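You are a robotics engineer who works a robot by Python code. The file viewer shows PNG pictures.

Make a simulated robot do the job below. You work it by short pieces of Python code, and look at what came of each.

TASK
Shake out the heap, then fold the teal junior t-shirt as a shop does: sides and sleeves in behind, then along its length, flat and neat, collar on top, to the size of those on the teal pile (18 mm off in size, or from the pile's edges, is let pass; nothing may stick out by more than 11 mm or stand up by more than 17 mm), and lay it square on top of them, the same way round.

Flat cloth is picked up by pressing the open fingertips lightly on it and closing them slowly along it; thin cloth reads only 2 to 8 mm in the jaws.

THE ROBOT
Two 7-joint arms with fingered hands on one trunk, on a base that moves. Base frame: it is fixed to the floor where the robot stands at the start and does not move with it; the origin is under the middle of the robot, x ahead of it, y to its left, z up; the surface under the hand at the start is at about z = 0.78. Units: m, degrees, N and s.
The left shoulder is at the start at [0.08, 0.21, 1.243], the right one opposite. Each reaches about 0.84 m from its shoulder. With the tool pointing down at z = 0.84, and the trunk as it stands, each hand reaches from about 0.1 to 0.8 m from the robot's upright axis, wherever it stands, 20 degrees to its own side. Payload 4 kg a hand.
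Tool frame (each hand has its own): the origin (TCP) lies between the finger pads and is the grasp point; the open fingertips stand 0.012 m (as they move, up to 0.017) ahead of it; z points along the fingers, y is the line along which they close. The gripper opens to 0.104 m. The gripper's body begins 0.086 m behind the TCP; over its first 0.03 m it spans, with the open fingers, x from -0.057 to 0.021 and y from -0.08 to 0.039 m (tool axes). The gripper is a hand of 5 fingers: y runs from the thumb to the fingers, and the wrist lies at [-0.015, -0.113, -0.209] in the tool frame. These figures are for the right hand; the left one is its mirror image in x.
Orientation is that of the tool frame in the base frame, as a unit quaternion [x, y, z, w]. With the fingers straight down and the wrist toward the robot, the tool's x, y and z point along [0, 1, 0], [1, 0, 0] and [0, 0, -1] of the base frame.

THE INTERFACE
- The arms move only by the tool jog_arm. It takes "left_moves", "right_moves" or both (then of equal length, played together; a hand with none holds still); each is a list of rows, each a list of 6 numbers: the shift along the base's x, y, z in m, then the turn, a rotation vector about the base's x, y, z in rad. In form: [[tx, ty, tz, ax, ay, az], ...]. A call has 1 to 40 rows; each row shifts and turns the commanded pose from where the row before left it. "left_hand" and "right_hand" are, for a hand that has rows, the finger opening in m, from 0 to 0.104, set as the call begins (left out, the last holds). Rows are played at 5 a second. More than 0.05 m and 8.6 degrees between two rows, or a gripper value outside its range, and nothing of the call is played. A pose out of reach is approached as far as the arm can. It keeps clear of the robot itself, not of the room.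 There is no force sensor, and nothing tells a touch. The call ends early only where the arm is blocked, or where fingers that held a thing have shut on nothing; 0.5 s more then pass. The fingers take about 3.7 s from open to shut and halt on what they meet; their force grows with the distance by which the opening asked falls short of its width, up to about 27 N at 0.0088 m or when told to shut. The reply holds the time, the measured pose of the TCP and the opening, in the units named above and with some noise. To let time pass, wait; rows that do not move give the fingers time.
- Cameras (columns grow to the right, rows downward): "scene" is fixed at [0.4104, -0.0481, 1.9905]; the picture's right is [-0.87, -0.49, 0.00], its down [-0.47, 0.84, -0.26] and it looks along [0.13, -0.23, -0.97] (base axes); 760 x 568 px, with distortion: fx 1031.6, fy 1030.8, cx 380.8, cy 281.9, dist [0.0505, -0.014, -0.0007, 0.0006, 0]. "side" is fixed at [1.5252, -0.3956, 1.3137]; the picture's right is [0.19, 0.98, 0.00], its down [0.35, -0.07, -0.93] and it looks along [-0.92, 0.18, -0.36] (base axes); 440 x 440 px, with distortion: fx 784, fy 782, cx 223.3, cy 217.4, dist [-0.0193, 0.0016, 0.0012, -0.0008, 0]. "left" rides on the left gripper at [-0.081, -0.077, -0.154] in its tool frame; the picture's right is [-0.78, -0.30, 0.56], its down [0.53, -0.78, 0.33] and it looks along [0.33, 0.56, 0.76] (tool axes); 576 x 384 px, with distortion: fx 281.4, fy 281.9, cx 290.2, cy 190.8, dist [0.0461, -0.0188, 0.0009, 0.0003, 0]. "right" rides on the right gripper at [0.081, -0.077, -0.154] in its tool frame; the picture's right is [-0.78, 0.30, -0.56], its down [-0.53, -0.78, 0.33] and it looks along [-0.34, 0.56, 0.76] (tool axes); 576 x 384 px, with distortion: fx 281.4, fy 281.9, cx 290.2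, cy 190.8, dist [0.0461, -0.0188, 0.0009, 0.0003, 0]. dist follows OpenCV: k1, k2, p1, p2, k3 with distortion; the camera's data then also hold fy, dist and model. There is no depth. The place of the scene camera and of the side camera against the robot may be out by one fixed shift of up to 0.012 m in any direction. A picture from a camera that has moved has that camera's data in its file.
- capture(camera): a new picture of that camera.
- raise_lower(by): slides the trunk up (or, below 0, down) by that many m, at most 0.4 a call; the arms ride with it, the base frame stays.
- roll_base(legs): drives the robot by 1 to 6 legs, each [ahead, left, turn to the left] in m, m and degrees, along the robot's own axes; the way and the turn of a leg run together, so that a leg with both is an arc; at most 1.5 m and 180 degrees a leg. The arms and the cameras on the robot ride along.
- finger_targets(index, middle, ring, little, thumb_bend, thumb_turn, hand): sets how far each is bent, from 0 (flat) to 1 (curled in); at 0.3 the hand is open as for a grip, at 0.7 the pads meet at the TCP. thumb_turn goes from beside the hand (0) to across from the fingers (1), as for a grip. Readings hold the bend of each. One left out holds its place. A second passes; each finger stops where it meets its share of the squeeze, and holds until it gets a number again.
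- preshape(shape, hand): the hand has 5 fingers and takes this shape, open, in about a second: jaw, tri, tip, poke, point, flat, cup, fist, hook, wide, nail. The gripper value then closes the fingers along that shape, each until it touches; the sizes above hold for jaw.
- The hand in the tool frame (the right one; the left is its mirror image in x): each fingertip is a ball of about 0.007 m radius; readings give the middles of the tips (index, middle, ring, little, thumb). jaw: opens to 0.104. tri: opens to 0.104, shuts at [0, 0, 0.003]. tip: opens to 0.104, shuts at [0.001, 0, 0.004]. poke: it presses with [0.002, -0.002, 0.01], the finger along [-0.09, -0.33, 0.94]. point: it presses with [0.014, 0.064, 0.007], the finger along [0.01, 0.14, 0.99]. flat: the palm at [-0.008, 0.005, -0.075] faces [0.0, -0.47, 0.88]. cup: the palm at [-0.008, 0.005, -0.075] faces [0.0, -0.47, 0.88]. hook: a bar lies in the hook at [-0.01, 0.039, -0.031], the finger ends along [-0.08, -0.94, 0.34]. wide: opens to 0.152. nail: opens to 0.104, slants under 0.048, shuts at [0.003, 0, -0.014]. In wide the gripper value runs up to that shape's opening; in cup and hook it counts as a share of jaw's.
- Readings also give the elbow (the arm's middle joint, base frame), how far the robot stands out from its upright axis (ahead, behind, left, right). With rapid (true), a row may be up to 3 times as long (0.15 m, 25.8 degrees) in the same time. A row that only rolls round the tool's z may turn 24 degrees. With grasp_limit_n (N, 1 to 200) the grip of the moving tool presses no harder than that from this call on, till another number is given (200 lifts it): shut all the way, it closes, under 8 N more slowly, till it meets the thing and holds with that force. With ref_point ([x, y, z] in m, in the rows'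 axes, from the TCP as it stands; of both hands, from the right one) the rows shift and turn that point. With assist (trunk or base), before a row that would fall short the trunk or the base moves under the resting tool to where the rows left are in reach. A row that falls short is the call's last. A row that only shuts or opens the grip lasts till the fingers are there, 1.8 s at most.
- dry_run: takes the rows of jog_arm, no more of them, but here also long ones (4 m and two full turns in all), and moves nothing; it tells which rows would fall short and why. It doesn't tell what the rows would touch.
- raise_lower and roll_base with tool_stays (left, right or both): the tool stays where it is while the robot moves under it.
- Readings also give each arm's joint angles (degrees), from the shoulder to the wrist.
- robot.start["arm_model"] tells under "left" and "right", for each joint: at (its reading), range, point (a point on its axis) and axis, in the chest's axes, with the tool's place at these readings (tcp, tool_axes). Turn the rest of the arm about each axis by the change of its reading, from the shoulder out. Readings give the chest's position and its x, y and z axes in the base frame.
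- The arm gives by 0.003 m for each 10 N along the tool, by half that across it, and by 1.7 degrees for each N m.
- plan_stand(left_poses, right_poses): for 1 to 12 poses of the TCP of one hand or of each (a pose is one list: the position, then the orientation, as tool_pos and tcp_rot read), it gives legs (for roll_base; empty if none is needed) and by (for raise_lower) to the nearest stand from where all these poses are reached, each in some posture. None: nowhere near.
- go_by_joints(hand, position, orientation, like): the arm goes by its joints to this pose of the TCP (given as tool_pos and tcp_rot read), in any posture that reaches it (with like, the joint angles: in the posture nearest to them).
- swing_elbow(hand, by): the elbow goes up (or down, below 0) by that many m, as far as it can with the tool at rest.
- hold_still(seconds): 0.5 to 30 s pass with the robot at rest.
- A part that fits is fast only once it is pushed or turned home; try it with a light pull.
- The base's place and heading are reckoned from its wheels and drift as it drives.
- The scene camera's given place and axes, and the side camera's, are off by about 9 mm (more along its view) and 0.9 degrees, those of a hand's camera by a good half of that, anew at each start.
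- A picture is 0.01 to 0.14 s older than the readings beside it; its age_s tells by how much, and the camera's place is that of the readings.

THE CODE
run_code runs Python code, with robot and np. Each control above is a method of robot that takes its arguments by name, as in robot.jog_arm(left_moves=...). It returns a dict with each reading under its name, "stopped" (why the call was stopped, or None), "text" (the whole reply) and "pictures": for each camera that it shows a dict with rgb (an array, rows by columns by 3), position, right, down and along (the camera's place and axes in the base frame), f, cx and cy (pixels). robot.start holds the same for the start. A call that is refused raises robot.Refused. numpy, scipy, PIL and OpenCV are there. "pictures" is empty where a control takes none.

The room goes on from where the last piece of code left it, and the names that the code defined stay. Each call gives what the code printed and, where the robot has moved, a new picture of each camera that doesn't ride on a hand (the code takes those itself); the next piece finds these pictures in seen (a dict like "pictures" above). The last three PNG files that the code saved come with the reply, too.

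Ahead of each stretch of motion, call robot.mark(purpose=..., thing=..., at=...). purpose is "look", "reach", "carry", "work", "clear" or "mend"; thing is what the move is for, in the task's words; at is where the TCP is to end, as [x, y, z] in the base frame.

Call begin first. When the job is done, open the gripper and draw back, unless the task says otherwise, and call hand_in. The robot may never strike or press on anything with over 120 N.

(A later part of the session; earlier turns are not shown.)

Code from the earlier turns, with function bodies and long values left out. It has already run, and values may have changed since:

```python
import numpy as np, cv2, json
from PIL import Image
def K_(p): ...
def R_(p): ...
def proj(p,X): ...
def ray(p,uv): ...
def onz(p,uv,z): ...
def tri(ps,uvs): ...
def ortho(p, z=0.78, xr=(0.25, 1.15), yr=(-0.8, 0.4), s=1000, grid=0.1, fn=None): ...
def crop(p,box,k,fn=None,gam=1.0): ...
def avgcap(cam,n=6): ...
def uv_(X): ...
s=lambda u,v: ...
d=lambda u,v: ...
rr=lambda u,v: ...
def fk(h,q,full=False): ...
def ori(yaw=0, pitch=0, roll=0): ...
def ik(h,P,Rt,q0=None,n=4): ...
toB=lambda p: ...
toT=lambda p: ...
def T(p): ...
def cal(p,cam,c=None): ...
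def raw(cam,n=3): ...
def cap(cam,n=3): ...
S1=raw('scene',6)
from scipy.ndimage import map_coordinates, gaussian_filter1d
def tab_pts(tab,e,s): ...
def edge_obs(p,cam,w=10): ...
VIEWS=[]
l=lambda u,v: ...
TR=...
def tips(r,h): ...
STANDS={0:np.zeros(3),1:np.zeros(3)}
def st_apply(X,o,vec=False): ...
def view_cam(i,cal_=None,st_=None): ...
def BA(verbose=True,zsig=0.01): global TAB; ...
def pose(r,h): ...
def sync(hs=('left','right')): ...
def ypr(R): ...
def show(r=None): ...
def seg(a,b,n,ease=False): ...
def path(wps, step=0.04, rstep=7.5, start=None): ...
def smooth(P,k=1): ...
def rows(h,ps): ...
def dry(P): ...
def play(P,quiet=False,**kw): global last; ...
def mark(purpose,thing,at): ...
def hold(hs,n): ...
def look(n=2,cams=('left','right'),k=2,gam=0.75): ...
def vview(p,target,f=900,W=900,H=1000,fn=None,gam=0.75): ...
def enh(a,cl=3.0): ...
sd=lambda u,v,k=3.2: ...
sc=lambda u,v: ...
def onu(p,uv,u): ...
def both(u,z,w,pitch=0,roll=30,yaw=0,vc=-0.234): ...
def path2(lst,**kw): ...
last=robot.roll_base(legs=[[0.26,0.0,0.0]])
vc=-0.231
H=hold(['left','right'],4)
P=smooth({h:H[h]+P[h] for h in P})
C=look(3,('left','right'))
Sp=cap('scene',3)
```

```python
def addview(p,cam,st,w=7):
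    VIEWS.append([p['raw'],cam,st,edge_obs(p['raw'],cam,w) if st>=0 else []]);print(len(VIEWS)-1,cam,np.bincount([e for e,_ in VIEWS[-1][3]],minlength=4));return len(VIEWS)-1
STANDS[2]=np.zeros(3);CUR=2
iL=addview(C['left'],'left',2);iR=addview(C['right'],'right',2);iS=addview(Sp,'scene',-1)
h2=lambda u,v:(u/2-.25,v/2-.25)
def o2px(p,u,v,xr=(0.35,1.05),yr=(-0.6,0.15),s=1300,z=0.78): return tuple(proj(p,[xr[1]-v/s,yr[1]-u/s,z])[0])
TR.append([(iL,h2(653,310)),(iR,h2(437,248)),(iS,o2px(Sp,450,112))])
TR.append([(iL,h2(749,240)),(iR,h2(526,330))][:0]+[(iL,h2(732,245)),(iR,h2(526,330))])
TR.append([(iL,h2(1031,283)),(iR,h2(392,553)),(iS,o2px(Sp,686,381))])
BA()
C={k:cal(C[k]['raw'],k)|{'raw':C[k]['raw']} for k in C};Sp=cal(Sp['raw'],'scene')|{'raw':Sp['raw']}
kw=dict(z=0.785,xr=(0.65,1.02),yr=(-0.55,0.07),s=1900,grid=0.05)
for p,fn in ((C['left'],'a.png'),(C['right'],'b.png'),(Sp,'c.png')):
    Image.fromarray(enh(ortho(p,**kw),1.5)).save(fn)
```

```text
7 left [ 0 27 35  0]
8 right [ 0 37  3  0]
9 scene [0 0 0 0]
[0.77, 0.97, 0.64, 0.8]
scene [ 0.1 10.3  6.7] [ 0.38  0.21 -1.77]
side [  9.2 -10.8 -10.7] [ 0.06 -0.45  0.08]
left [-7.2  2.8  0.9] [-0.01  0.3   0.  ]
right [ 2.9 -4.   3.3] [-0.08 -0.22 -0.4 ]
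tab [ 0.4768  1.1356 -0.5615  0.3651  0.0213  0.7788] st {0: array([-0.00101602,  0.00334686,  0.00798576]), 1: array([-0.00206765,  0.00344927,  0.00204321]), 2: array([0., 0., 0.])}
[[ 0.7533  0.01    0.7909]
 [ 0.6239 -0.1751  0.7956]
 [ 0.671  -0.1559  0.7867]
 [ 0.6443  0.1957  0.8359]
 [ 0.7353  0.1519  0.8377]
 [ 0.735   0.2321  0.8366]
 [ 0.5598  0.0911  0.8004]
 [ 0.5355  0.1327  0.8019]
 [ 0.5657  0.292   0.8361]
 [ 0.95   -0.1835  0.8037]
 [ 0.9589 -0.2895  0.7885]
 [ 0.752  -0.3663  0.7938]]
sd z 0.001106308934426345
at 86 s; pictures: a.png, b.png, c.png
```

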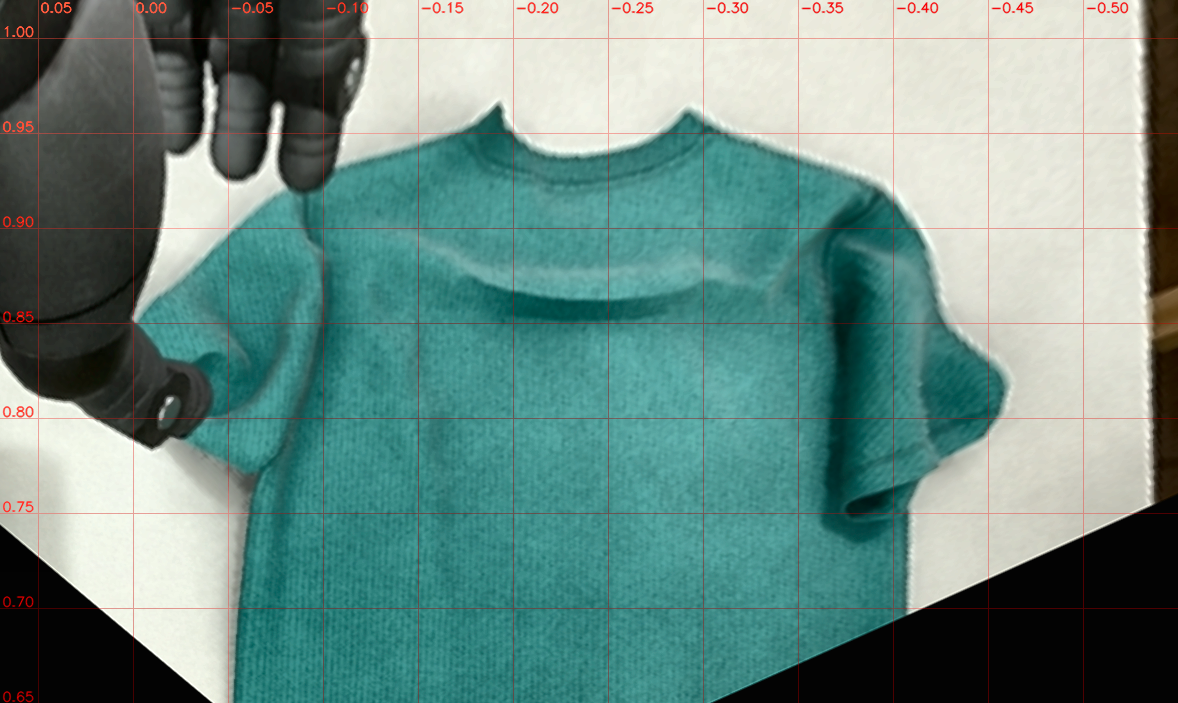

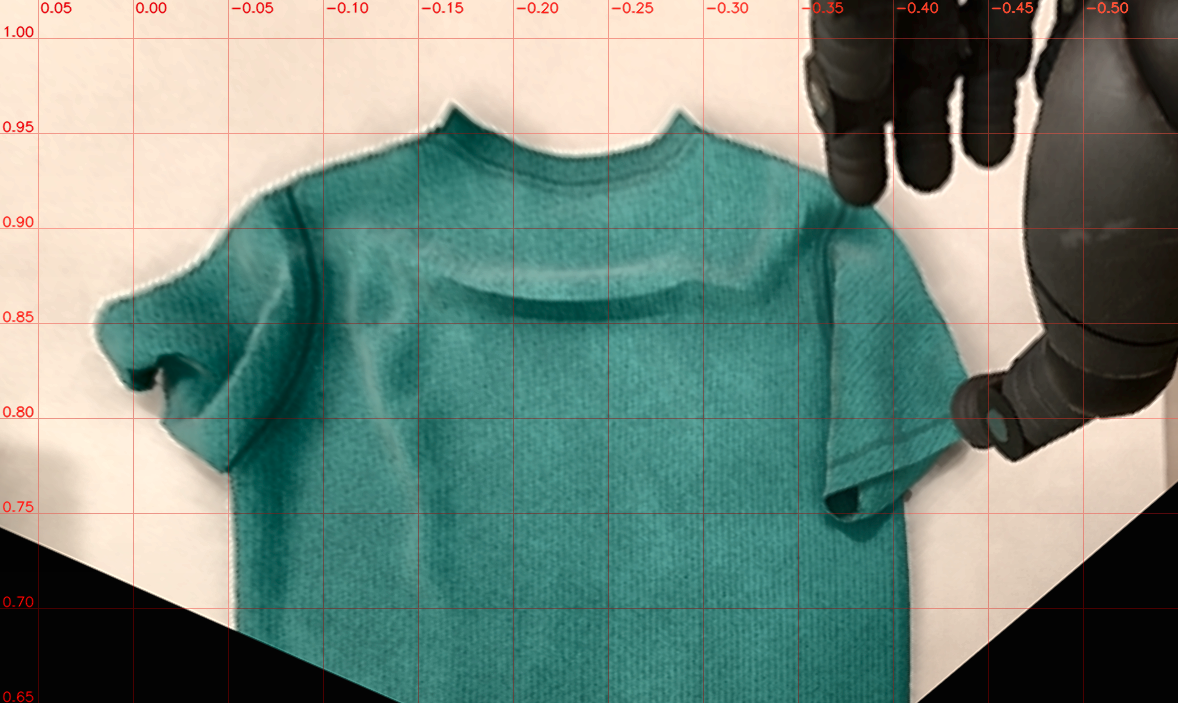

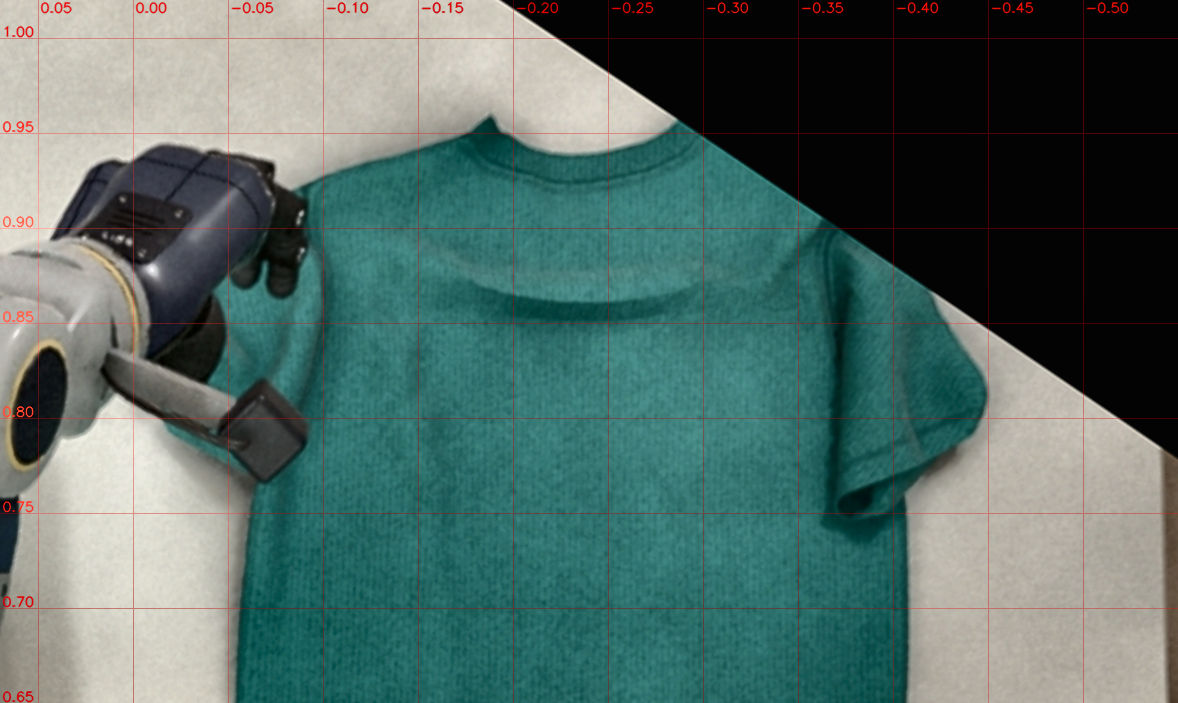

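```python
def tealmask(a):
    a=a.astype(float);return ((a[...,1]-a[...,0])>0.25*a[...,1])&((a[...,1]-a[...,0])>14)&(a[...,1]>a[...,2]*0.9)
def edges_v(p,z,us,vr,s=2000):
    vs=np.arange(vr[0],vr[1],1/s);out=[]
    for u in us:
        uv=proj(p,np.c_[np.full(len(vs),u),vs,np.full(len(vs),z)])
        a=np.stack([map_coordinates(p['rgb'][...,k].astype(float),[uv[:,1],uv[:,0]],order=1) for k in range(3)],-1)
        m=np.where(tealmask(a))[0]
        out.append((u,vs[m[0]],vs[m[-1]],vs[m[-1]]-vs[m[0]],(vs[m[-1]]+vs[m[0]])/2) if len(m) else (u,0,0,0,0))
    return np.array(out).round(4)
def edges_u(p,z,vs,ur,s=2000):
    us=np.arange(ur[0],ur[1],1/s);out=[]
    for v_ in vs:
        uv=proj(p,np.c_[us,np.full(len(us),v_),np.full(len(us),z)])
        a=np.stack([map_coordinates(p['rgb'][...,k].astype(float),[uv[:,1],uv[:,0]],order=1) for k in range(3)],-1)
        m=np.where(tealmask(a))[0]
        out.append((v_,us[m[0]],us[m[-1]],us[m[-1]]-us[m[0]]) if len(m) else (v_,0,0,0))
    return np.array(out).round(4)
print(edges_v(Sp,0.783,[0.485,0.5,0.55,0.6,0.65,0.7,0.73],(-0.45,-0.02)))
print(edges_u(Sp,0.783,[-0.06,-0.1,-0.15,-0.18,-0.23,-0.28,-0.35,-0.39],(0.45,1.0)))
S1c=cal(S1,'scene')
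print(edges_v(S1c,0.833,[0.58,0.62,0.66,0.7,0.74,0.76],(0.07,0.33)))
print(edges_u(S1c,0.833,[0.11,0.135,0.16,0.19,0.22,0.245,0.27],(0.5,0.82)))
P=smooth(path({'left':[([0.60,-0.22,0.93],ori(-60,3,-8)),([0.508,-0.392,0.84],ori(-85))],'right':[([0.785,-0.44,0.92],ori(45,2,8)),([0.803,-0.438,0.85],ori(55))]},step=0.035,rstep=7))
r=dry(P)
```

```text
[[ 0.485  -0.402  -0.053   0.349  -0.2275]
 [ 0.5    -0.4025 -0.052   0.3505 -0.2272]
 [ 0.55   -0.404  -0.052   0.352  -0.228 ]
 [ 0.6    -0.405  -0.0525  0.3525 -0.2287]
 [ 0.65   -0.4075 -0.054   0.3535 -0.2307]
 [ 0.7    -0.4085 -0.0565  0.352  -0.2325]
 [ 0.73   -0.408  -0.0595  0.3485 -0.2337]]
[[-0.06    0.4795  0.8875  0.408 ]
 [-0.1     0.478   0.928   0.45  ]
 [-0.15    0.476   0.9425  0.4665]
 [-0.18    0.474   0.9535  0.4795]
 [-0.23    0.4765  0.9395  0.463 ]
 [-0.28    0.475   0.952   0.477 ]
 [-0.35    0.4765  0.915   0.4385]
 [-0.39    0.477   0.888   0.411 ]]
[[0.58   0.0915 0.2905 0.199  0.191 ]
 [0.62   0.094  0.288  0.194  0.191 ]
 [0.66   0.096  0.2885 0.1925 0.1923]
 [0.7    0.1    0.2875 0.1875 0.1938]
 [0.74   0.0995 0.2885 0.189  0.194 ]
 [0.76   0.1    0.2895 0.1895 0.1948]]
[[0.11   0.549  0.7735 0.2245]
 [0.135  0.5335 0.7685 0.235 ]
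 [0.16   0.5405 0.77   0.2295]
 [0.19   0.543  0.7785 0.2355]
 [0.22   0.539  0.7705 0.2315]
 [0.245  0.5365 0.7675 0.231 ]
 [0.27   0.5525 0.774  0.2215]]
every row is in reach
left fingertips at the last pose, as now bent (base frame): [[0.279, -0.595, 0.836], [0.295, -0.601, 0.836], [0.309, -0.607, 0.84], [0.323, -0.614, 0.852], [0.305, -0.541, 0.837]]
right fingertips at the last pose, as now bent (base frame): [[0.565, -0.716, 0.847], [0.574, -0.73, 0.846], [0.583, -0.745, 0.85], [0.592, -0.757, 0.862], [0.517, -0.751, 0.847]]
at 86 s; pictures: scene, side
```

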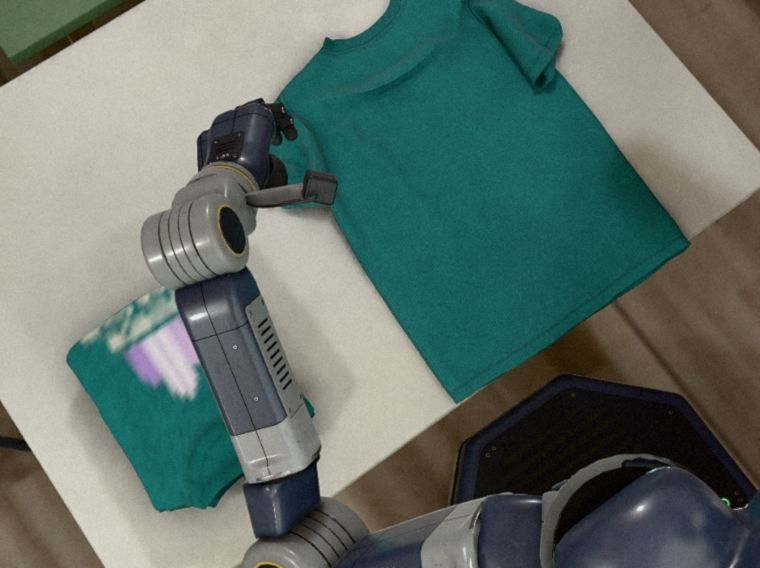

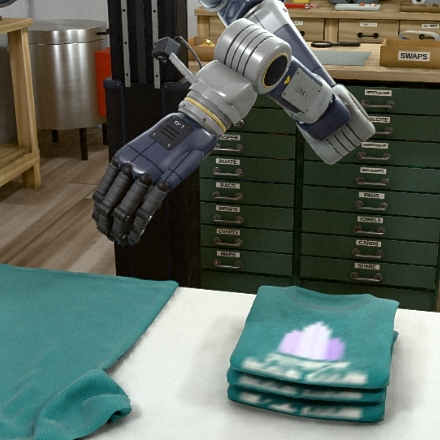

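```python
mark('reach','right cuff and right hem corner of the teal t-shirt',[0.803,-0.438,0.79])
play(P,left_hand=0.04,right_hand=0.04)
C=look(2,('left','right'))
print(tips(last,'left').round(4),tips(last,'right').round(4))
Sp=cap('scene',2);ortho(Sp,xr=(0.35,1.05),yr=(-0.6,0.15),s=1300,fn='c.png');
```

```text
t 89.8 stopped None chest z 1.2426
  left [ 0.5074 -0.392   0.8396] ypr [-84.9  -0.    0. ] err [-0.6  0.  -0.4] open 0.0401 q [  2  38 -81  90  41 -59  -5] elb [0.47 0.02 1.  ]
  right [ 0.8029 -0.4374  0.8506] ypr [54.9 -0.1  0.1] err [-0.1  0.6  0.6] open 0.0405 q [ 42  51 -61  60  71 -66 -53] elb [ 0.45 -0.59  1.04]
[[ 0.5035 -0.4191  0.8349]
 [ 0.5205 -0.4179  0.8359]
 [ 0.5367 -0.4176  0.8398]
 [ 0.5518 -0.4182  0.8516]
 [ 0.5051 -0.3642  0.8368]] [[ 0.8134 -0.4126  0.8463]
 [ 0.8274 -0.4215  0.8471]
 [ 0.8425 -0.4304  0.8501]
 [ 0.8552 -0.4367  0.8623]
 [ 0.7869 -0.461   0.8473]]
at 90 s; pictures: scene, side, a.png, b.png, c.png
```

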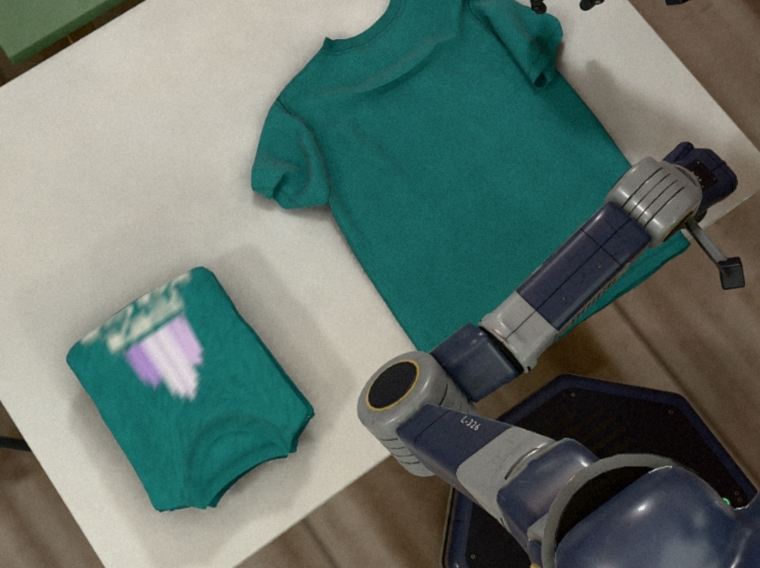

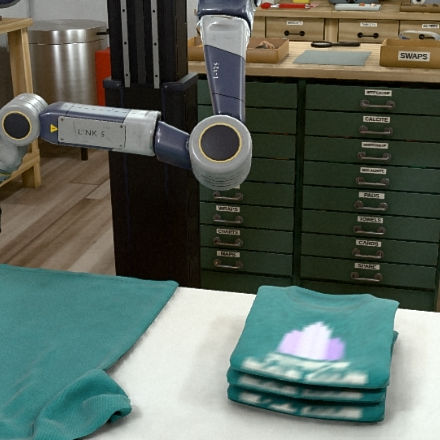

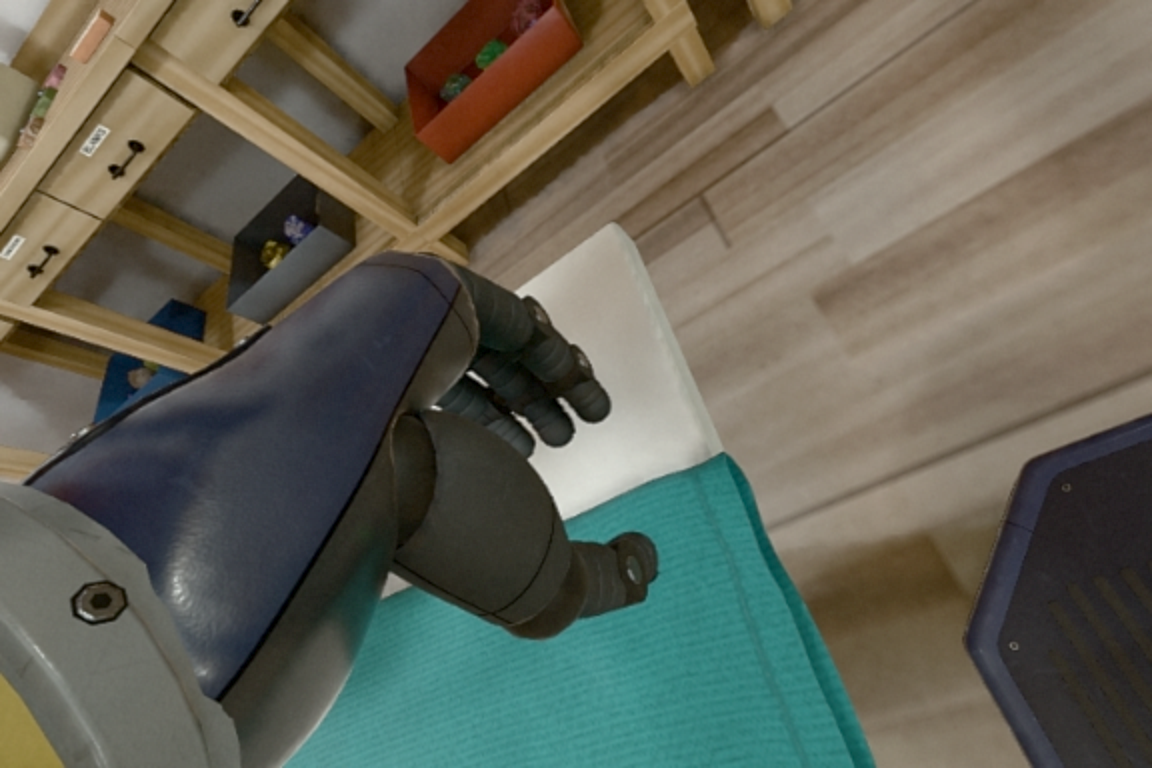

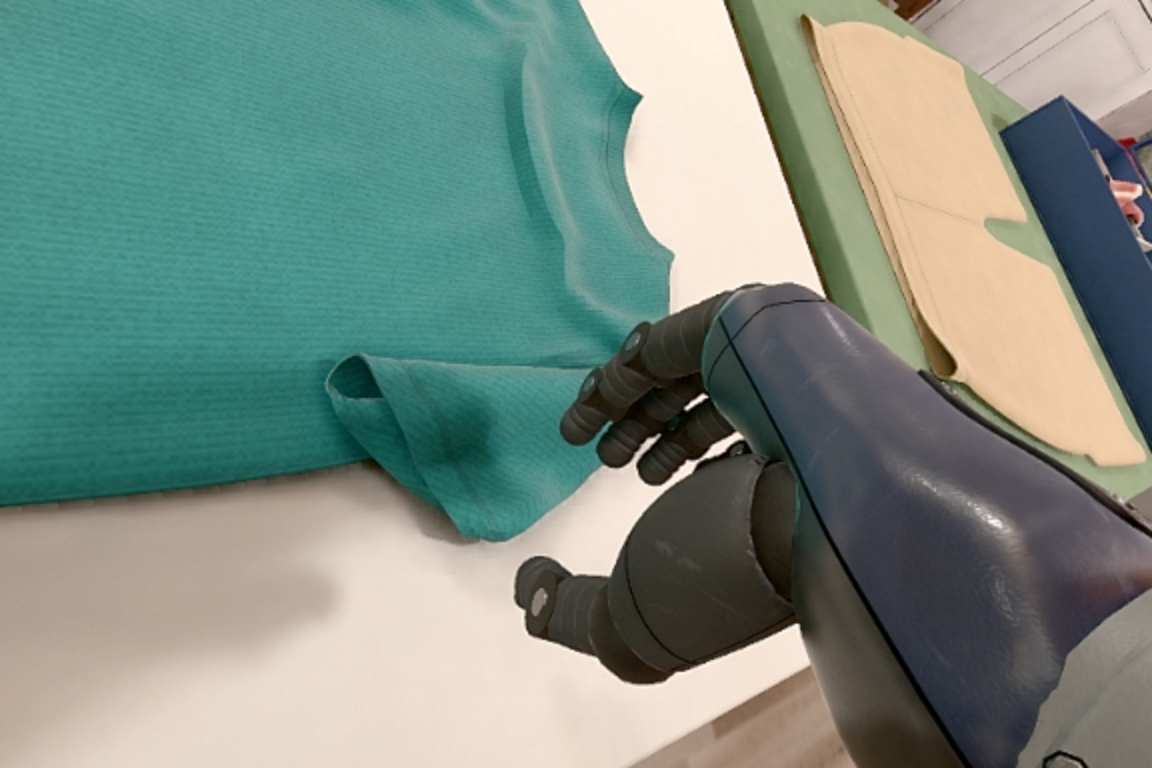

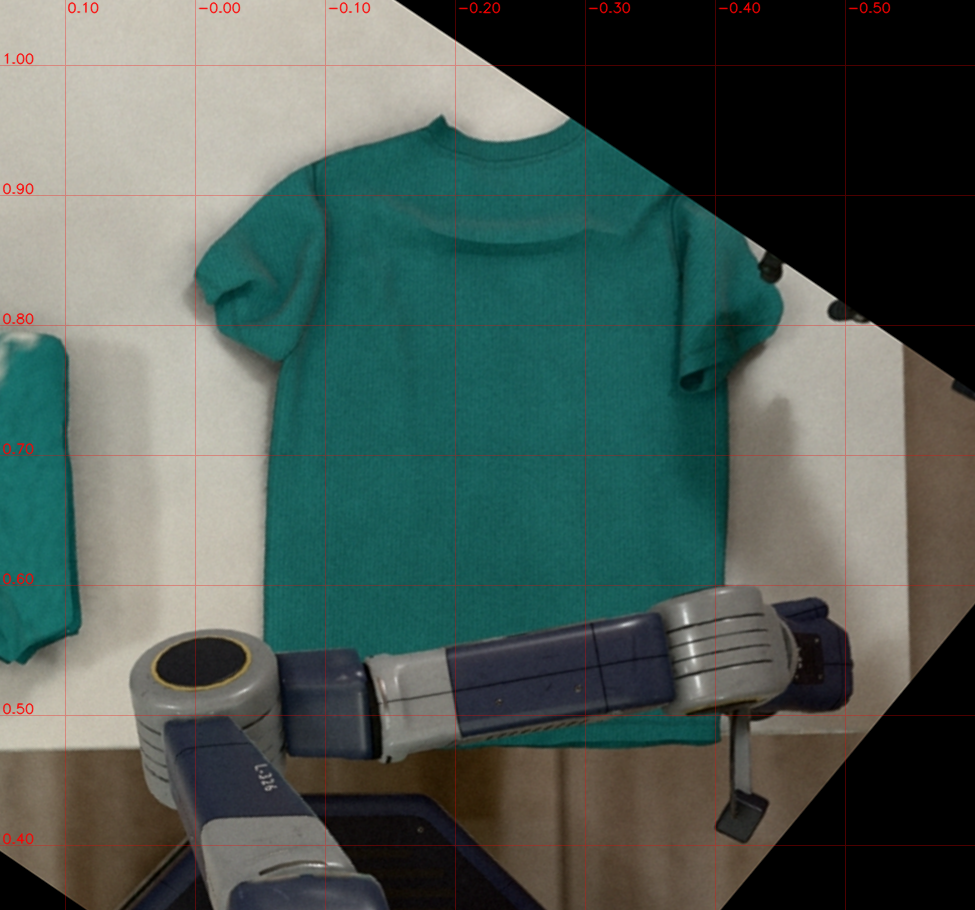

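```python
print(onz(C['left'],[h2(724,452),h2(640,487),h2(570,517)],0.783).round(4), onz(C['right'],[h2(462,537),h2(500,541),h2(550,513)],0.787).round(4))
P=path({'left':[([0.506,-0.391,0.802],ori(-90)),([0.506,-0.391,0.7905],ori(-90))],'right':[([0.805,-0.437,0.802],ori(55)),([0.805,-0.437,0.7905],ori(55))]},step=[0.015,0.004])
play(P,left_hand=0.03,right_hand=0.036)
def close_look(k=4,box={'left':(200,130,440,350),'right':(150,140,390,360)}):
    C={c:cap(c,2) for c in ('left','right')}
    Image.fromarray(np.hstack([crop(C[c],box[c],k*0.75,gam=0.7) for c in ('left','right')])).save('a.png');return C
C=close_look()
print(tips(last,'left').round(4),tips(last,'right').round(4))
```

```text
[[ 0.4797 -0.404   0.783 ]
 [ 0.5189 -0.4056  0.783 ]
 [ 0.5561 -0.4069  0.783 ]] [[ 0.7908 -0.439   0.787 ]
 [ 0.807  -0.4433  0.787 ]
 [ 0.8333 -0.4356  0.787 ]]
t 91.7 stopped None chest z 1.2428
  left [ 0.5055 -0.3911  0.7928] ypr [-90.    0.    0.4] err [-0.5 -0.1  2.3] open 0.0306 q [  3  36 -84  83  45 -52 -16] elb [0.46 0.02 1.  ]
  right [ 0.8049 -0.4363  0.793 ] ypr [54.9  0.1  0.1] err [-0.1  0.7  2.5] open 0.0343 q [ 38  47 -60  51  72 -60 -61] elb [ 0.45 -0.58  1.03]
[[ 0.4992 -0.4129  0.7893]
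 [ 0.5163 -0.4132  0.7892]
 [ 0.5335 -0.414   0.793 ]
 [ 0.5474 -0.416   0.805 ]
 [ 0.5056 -0.3677  0.79  ]] [[ 0.8139 -0.4118  0.7893]
 [ 0.8276 -0.4219  0.7899]
 [ 0.8431 -0.4306  0.7927]
 [ 0.8565 -0.438   0.8053]
 [ 0.7899 -0.4574  0.7906]]
at 92 s; pictures: scene, side, a.png
```

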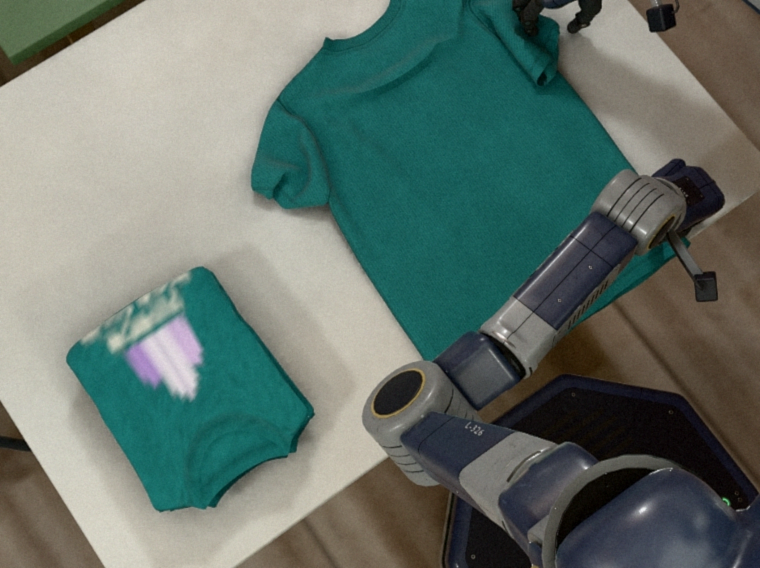

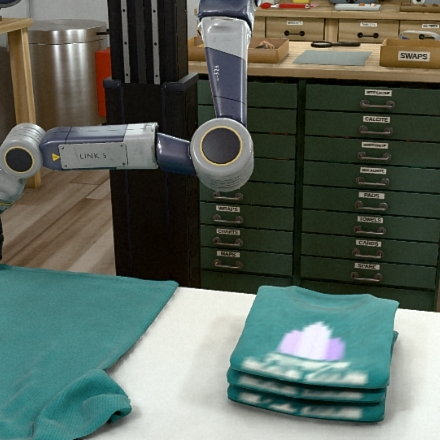

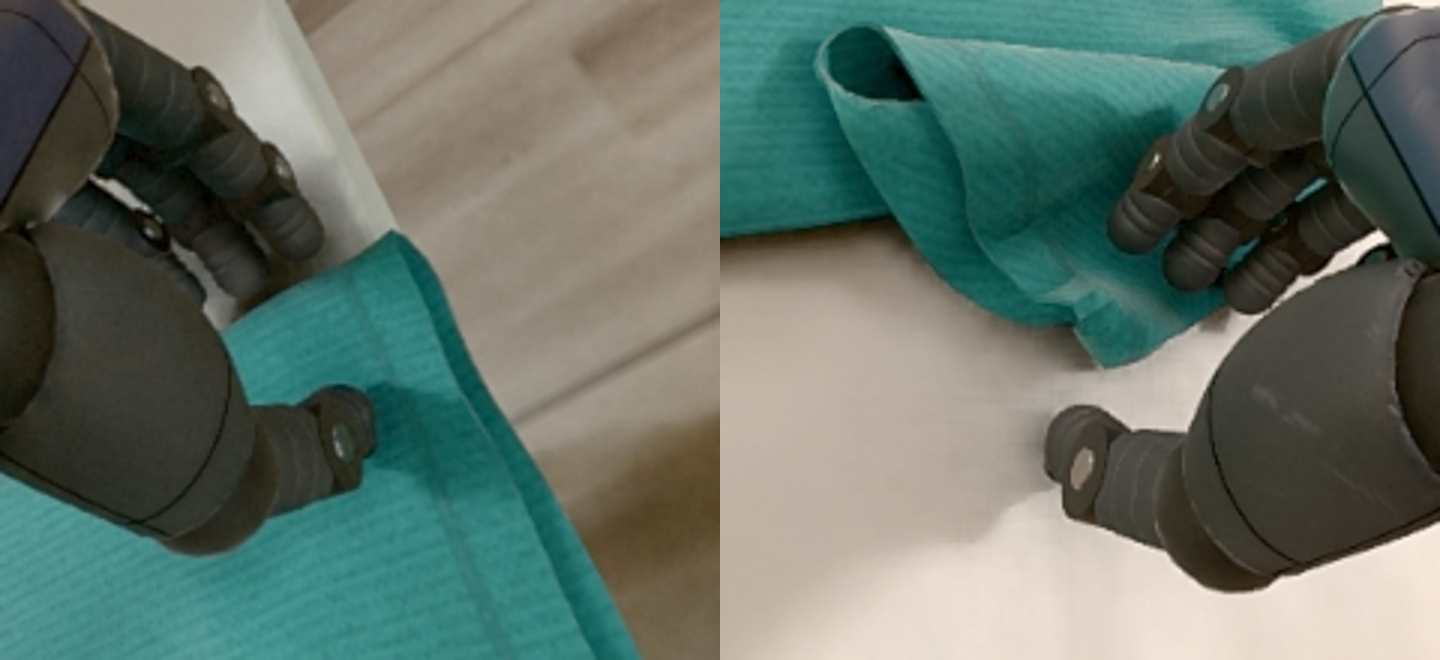

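```python
P=path({'left':[([0.506,-0.381,0.7912],None)],'right':[([0.805,-0.437,0.7912],None)]},step=0.002)
P={h:P[h]+[P[h][-1]]*3 for h in P}
play(P,left_hand=0.0,right_hand=0.0)
C=close_look()
print(last['left_fingertips'],last['right_fingertips'])
```

```text
t 94.0 stopped None chest z 1.2427
  left [ 0.506  -0.3812  0.7931] ypr [-90.    0.1   0.2] err [-0.  -0.2  1.9] open 0.0 q [  6  35 -85  84  45 -52 -17] elb [0.46 0.03 1.  ]
  right [ 0.8054 -0.4369  0.7934] ypr [54.7 -0.   0. ] err [0.4 0.1 2.2] open 0.0 q [ 38  47 -60  51  72 -60 -61] elb [ 0.45 -0.58  1.03]
[[-0.0075, 0.0027, 0.0044], [0.0096, 0.002, 0.005], [0.0279, -0.0008, -0.0002], [0.0429, 0.0013, -0.0119], [-0.0003, -0.0094, 0.0029]] [[0.0063, 0.005, 0.0048], [-0.0108, 0.0025, 0.0035], [-0.0276, -0.0013, 0.0], [-0.044, 0.0015, -0.0118], [-0.0005, -0.0082, 0.0038]]
at 94 s; pictures: scene, side, a.png
```

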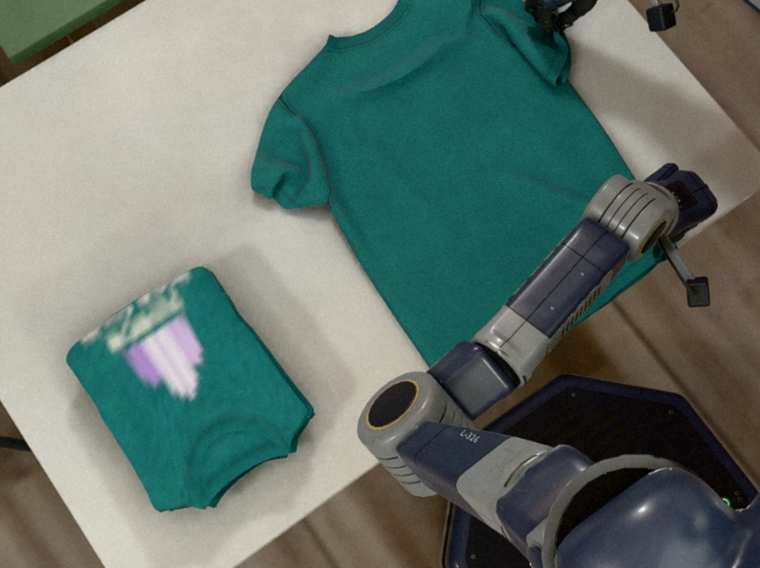

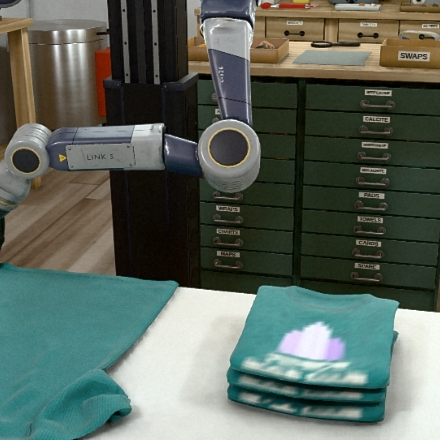

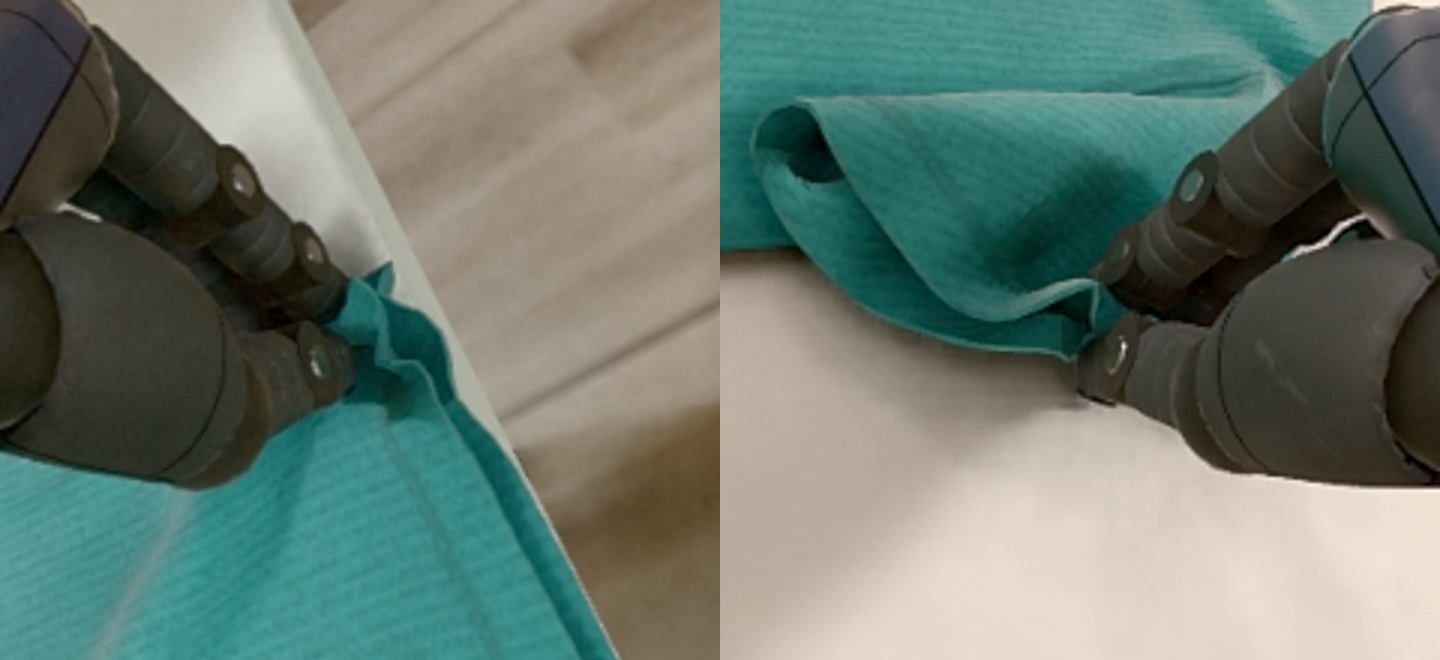

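```python
mark('work','fold the right side and sleeve in',[0.843,-0.165,0.80])
P=smooth(path({'left':[([0.505,-0.376,0.806],None),([0.504,-0.358,0.826],None)],'right':[([0.825,-0.455,0.835],ori(65,5)),([0.843,-0.44,0.89],ori(78,5,-8))]},step=0.012,rstep=4))
play(P)
C=look(2,('left','right'))
Sp=cap('scene',2);ortho(Sp,z=0.783,xr=(0.35,1.05),yr=(-0.6,0.15),s=1300,grid=0.05,fn='c.png');
```

```text
t 96.6 stopped None chest z 1.2421
  left [ 0.5037 -0.3581  0.8262] ypr [-90.   -0.    0.2] err [-0.3 -0.1  0.2] open 0.0 q [ 13  36 -87  93  45 -58 -16] elb [0.46 0.05 1.  ]
  right [ 0.8429 -0.4391  0.8906] ypr [78.2  5.1 -8. ] err [-0.1  0.9  0.6] open 0.0 q [ 33  60 -54  43  85 -75 -87] elb [ 0.5  -0.58  1.08]
at 97 s; pictures: scene, side, a.png, b.png, c.png
```

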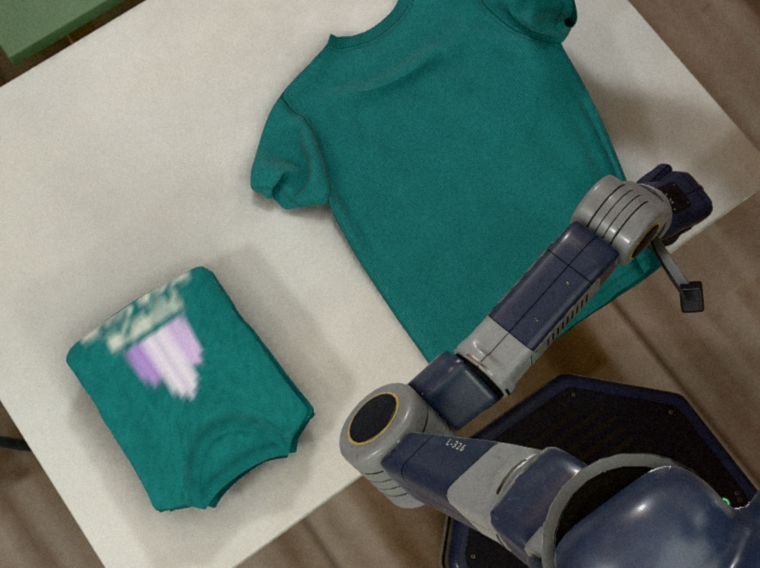

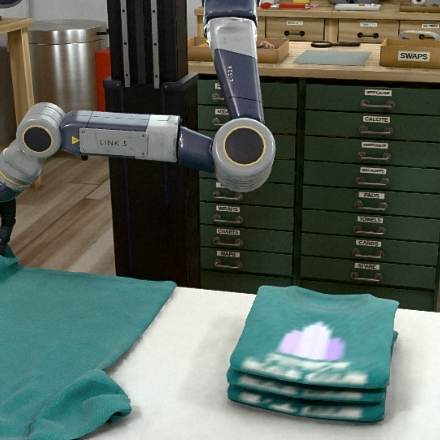

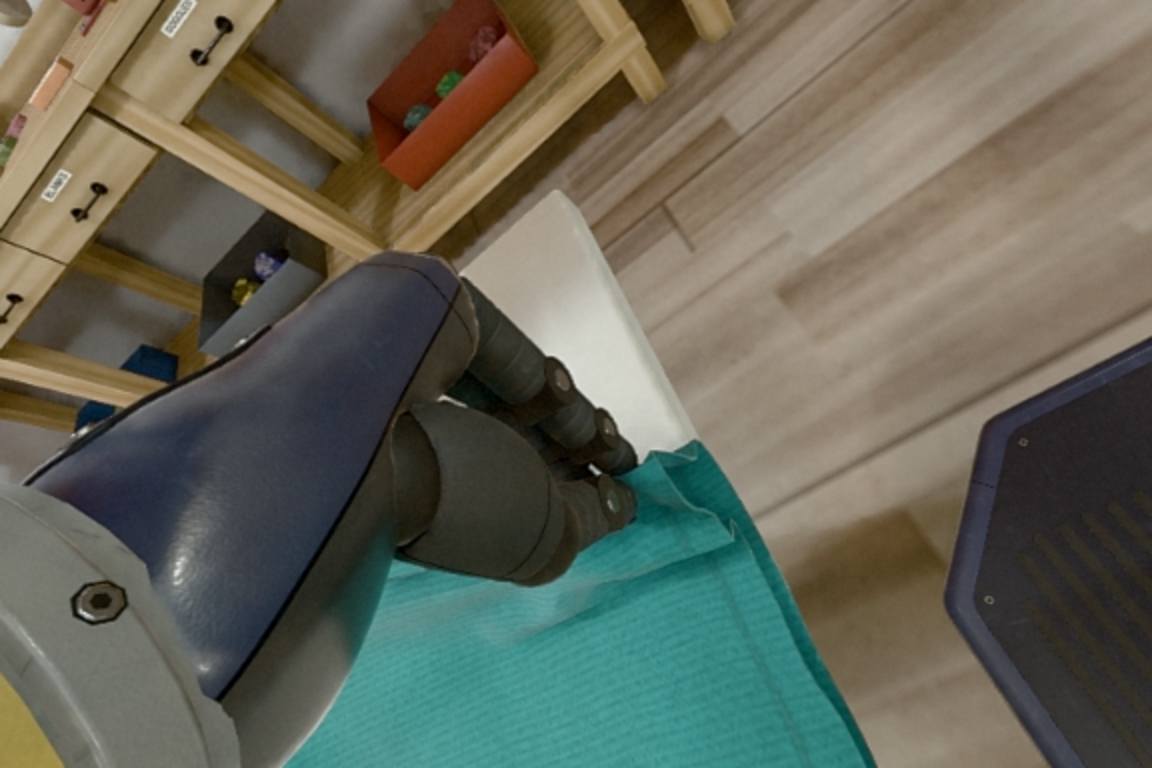

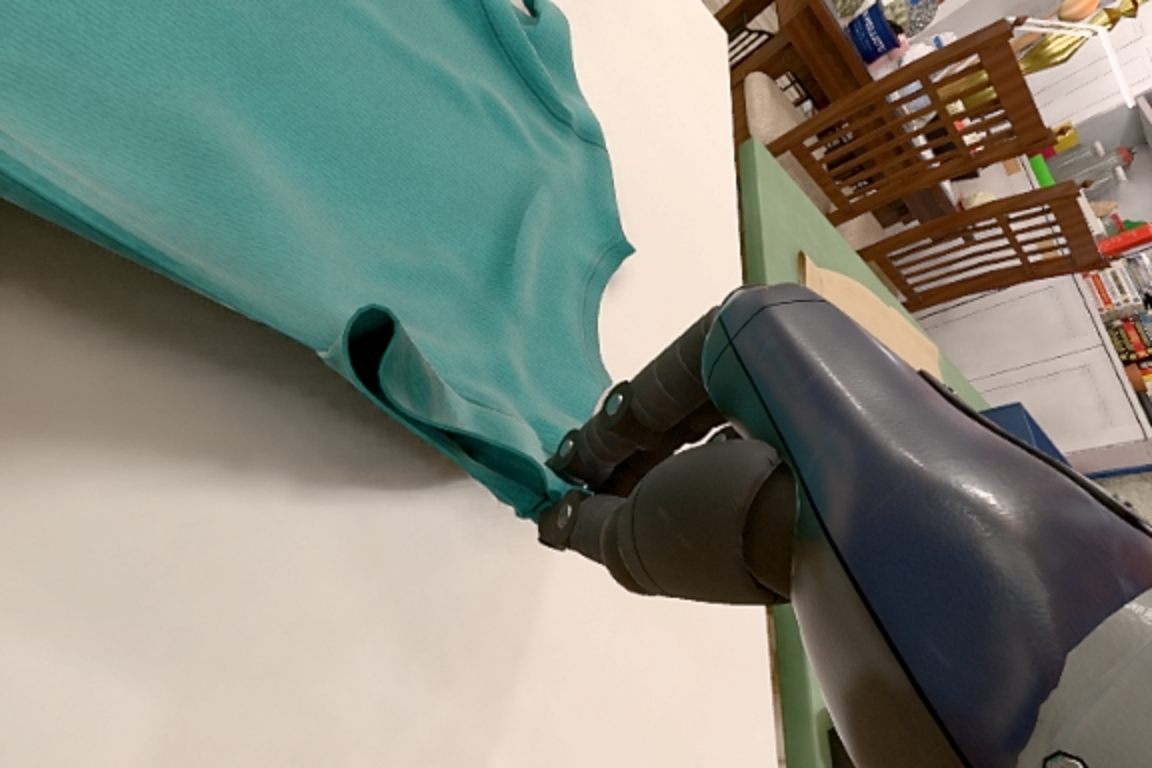

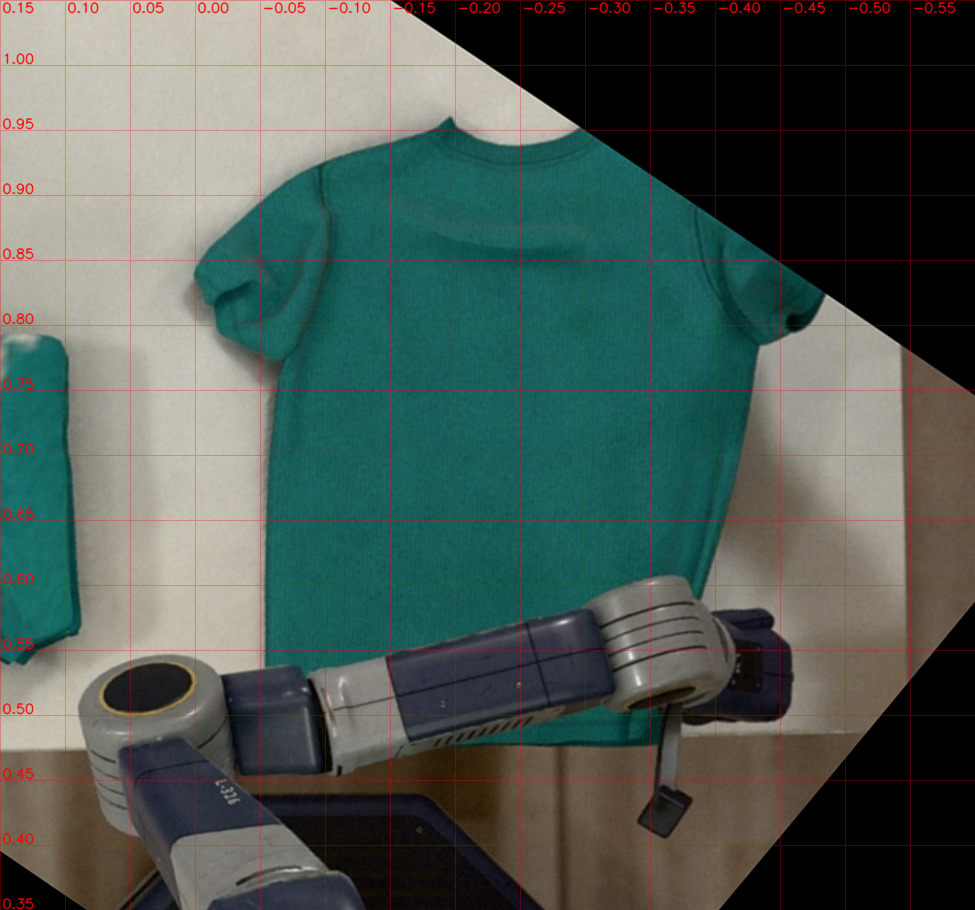

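```python
Image.fromarray(enh(crop(C['left'],(190,170,420,384),4.5,gam=0.65),2)).save('a.png')
Dp=cap('side',4);crop(Dp,(0,200,120,320),7,'b.png',0.7)
print(proj(Dp,tips(last,'left')))
```

```text
[[ -4.87931718 248.08957309]
 [ -9.89240405 252.76465025]
 [-14.43983388 254.00609491]
 [-21.37633958 250.74870924]
 [ -1.13614172 249.73798829]]
at 97 s; pictures: a.png, b.png
```

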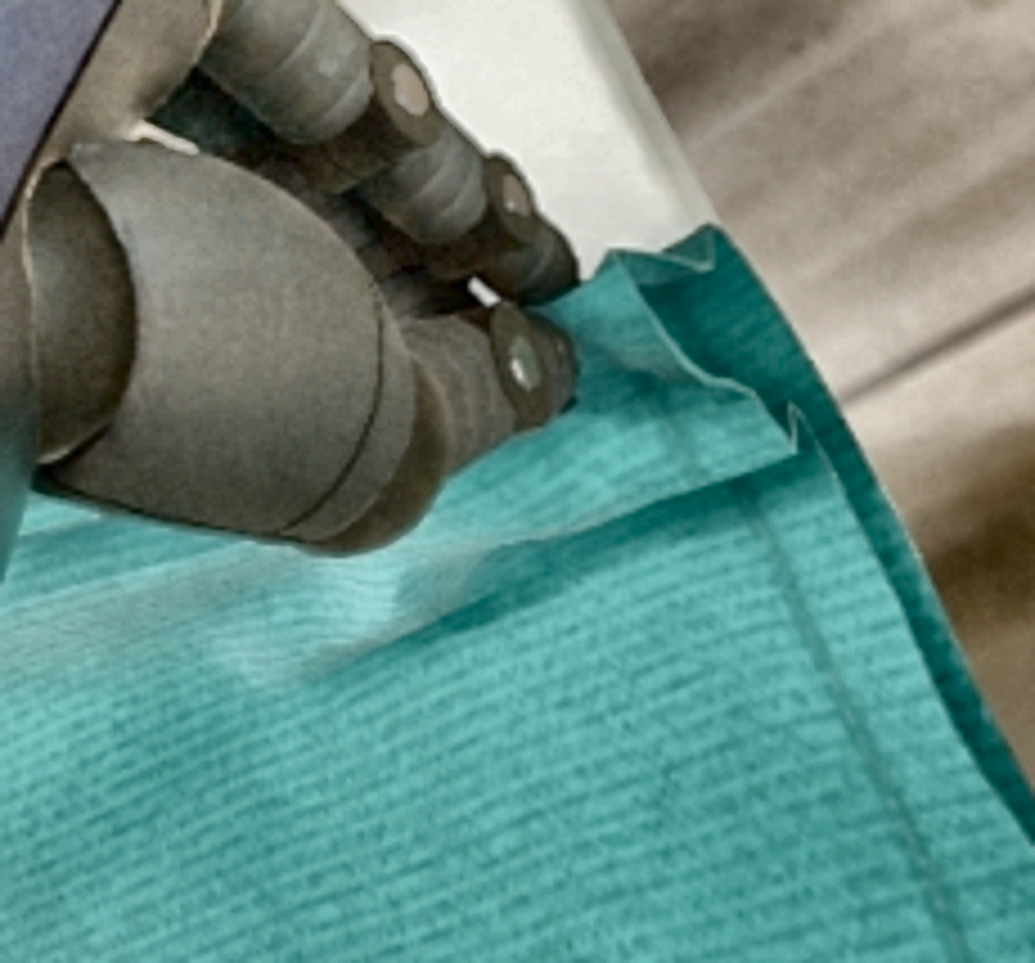

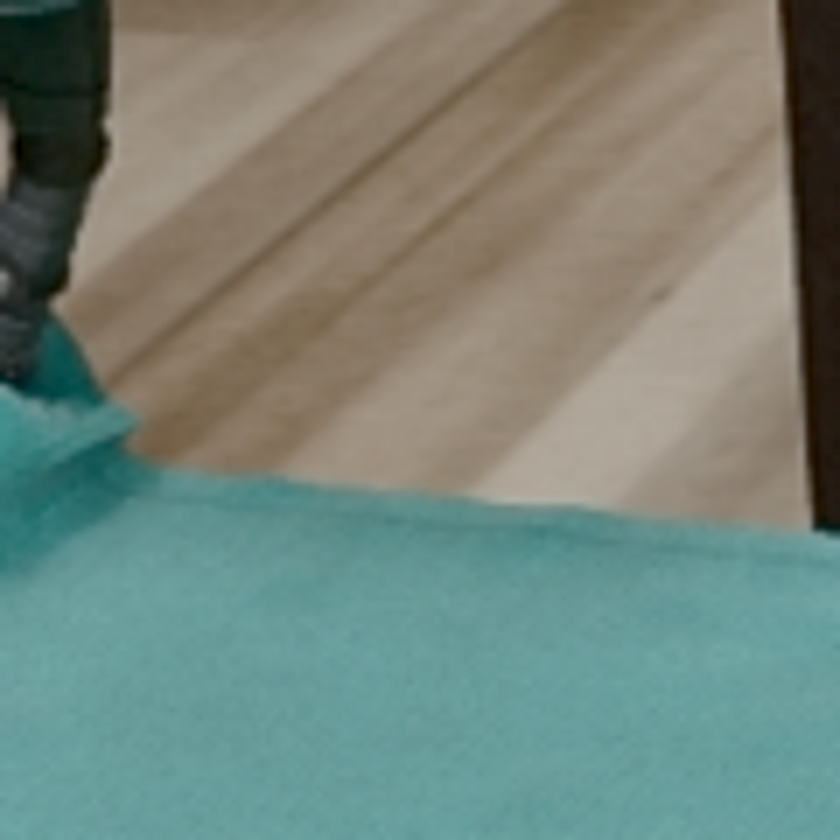

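```python
P=smooth(path({'left':[([0.504,-0.338,0.838],None),([0.504,-0.312,0.842],None),([0.504,-0.275,0.832],None),([0.504,-0.245,0.815],None)],
 'right':[([0.843,-0.385,0.92],ori(80,3,-12)),([0.843,-0.32,0.928],ori(80,2,-16)),([0.843,-0.235,0.892],ori(80,0,-20)),([0.843,-0.19,0.84],ori(80,0,-22))]},step=0.018,rstep=4))
r=robot.dry_run(**{h+'_moves':rows(h,ps) for h,ps in P.items()});print(r['text'].split('\n')[0])
if r['text'].startswith('every'):
    play(P)
    C=look(2,('left','right'))
    Sp=cap('scene',2);ortho(Sp,z=0.785,xr=(0.35,1.05),yr=(-0.6,0.15),s=1300,grid=0.05,fn='c.png');
else: print(r['text'])
```

```text
every row is in reach
t 101.1 stopped None chest z 1.2418
  left [ 0.5034 -0.2446  0.815 ] ypr [-90.   -0.    0.2] err [-0.6  0.4  0. ] open 0.0 q [  50   36 -110  105   52  -58  -32] elb [0.39 0.14 1.  ]
  right [ 0.8429 -0.1885  0.8404] ypr [ 80.1   0.2 -21.7] err [-0.1  1.5  0.4] open 0.0 q [  9  54 -65  51  64 -44 -58] elb [ 0.53 -0.48  1.06]
at 101 s; pictures: scene, side, a.png, b.png, c.png
```

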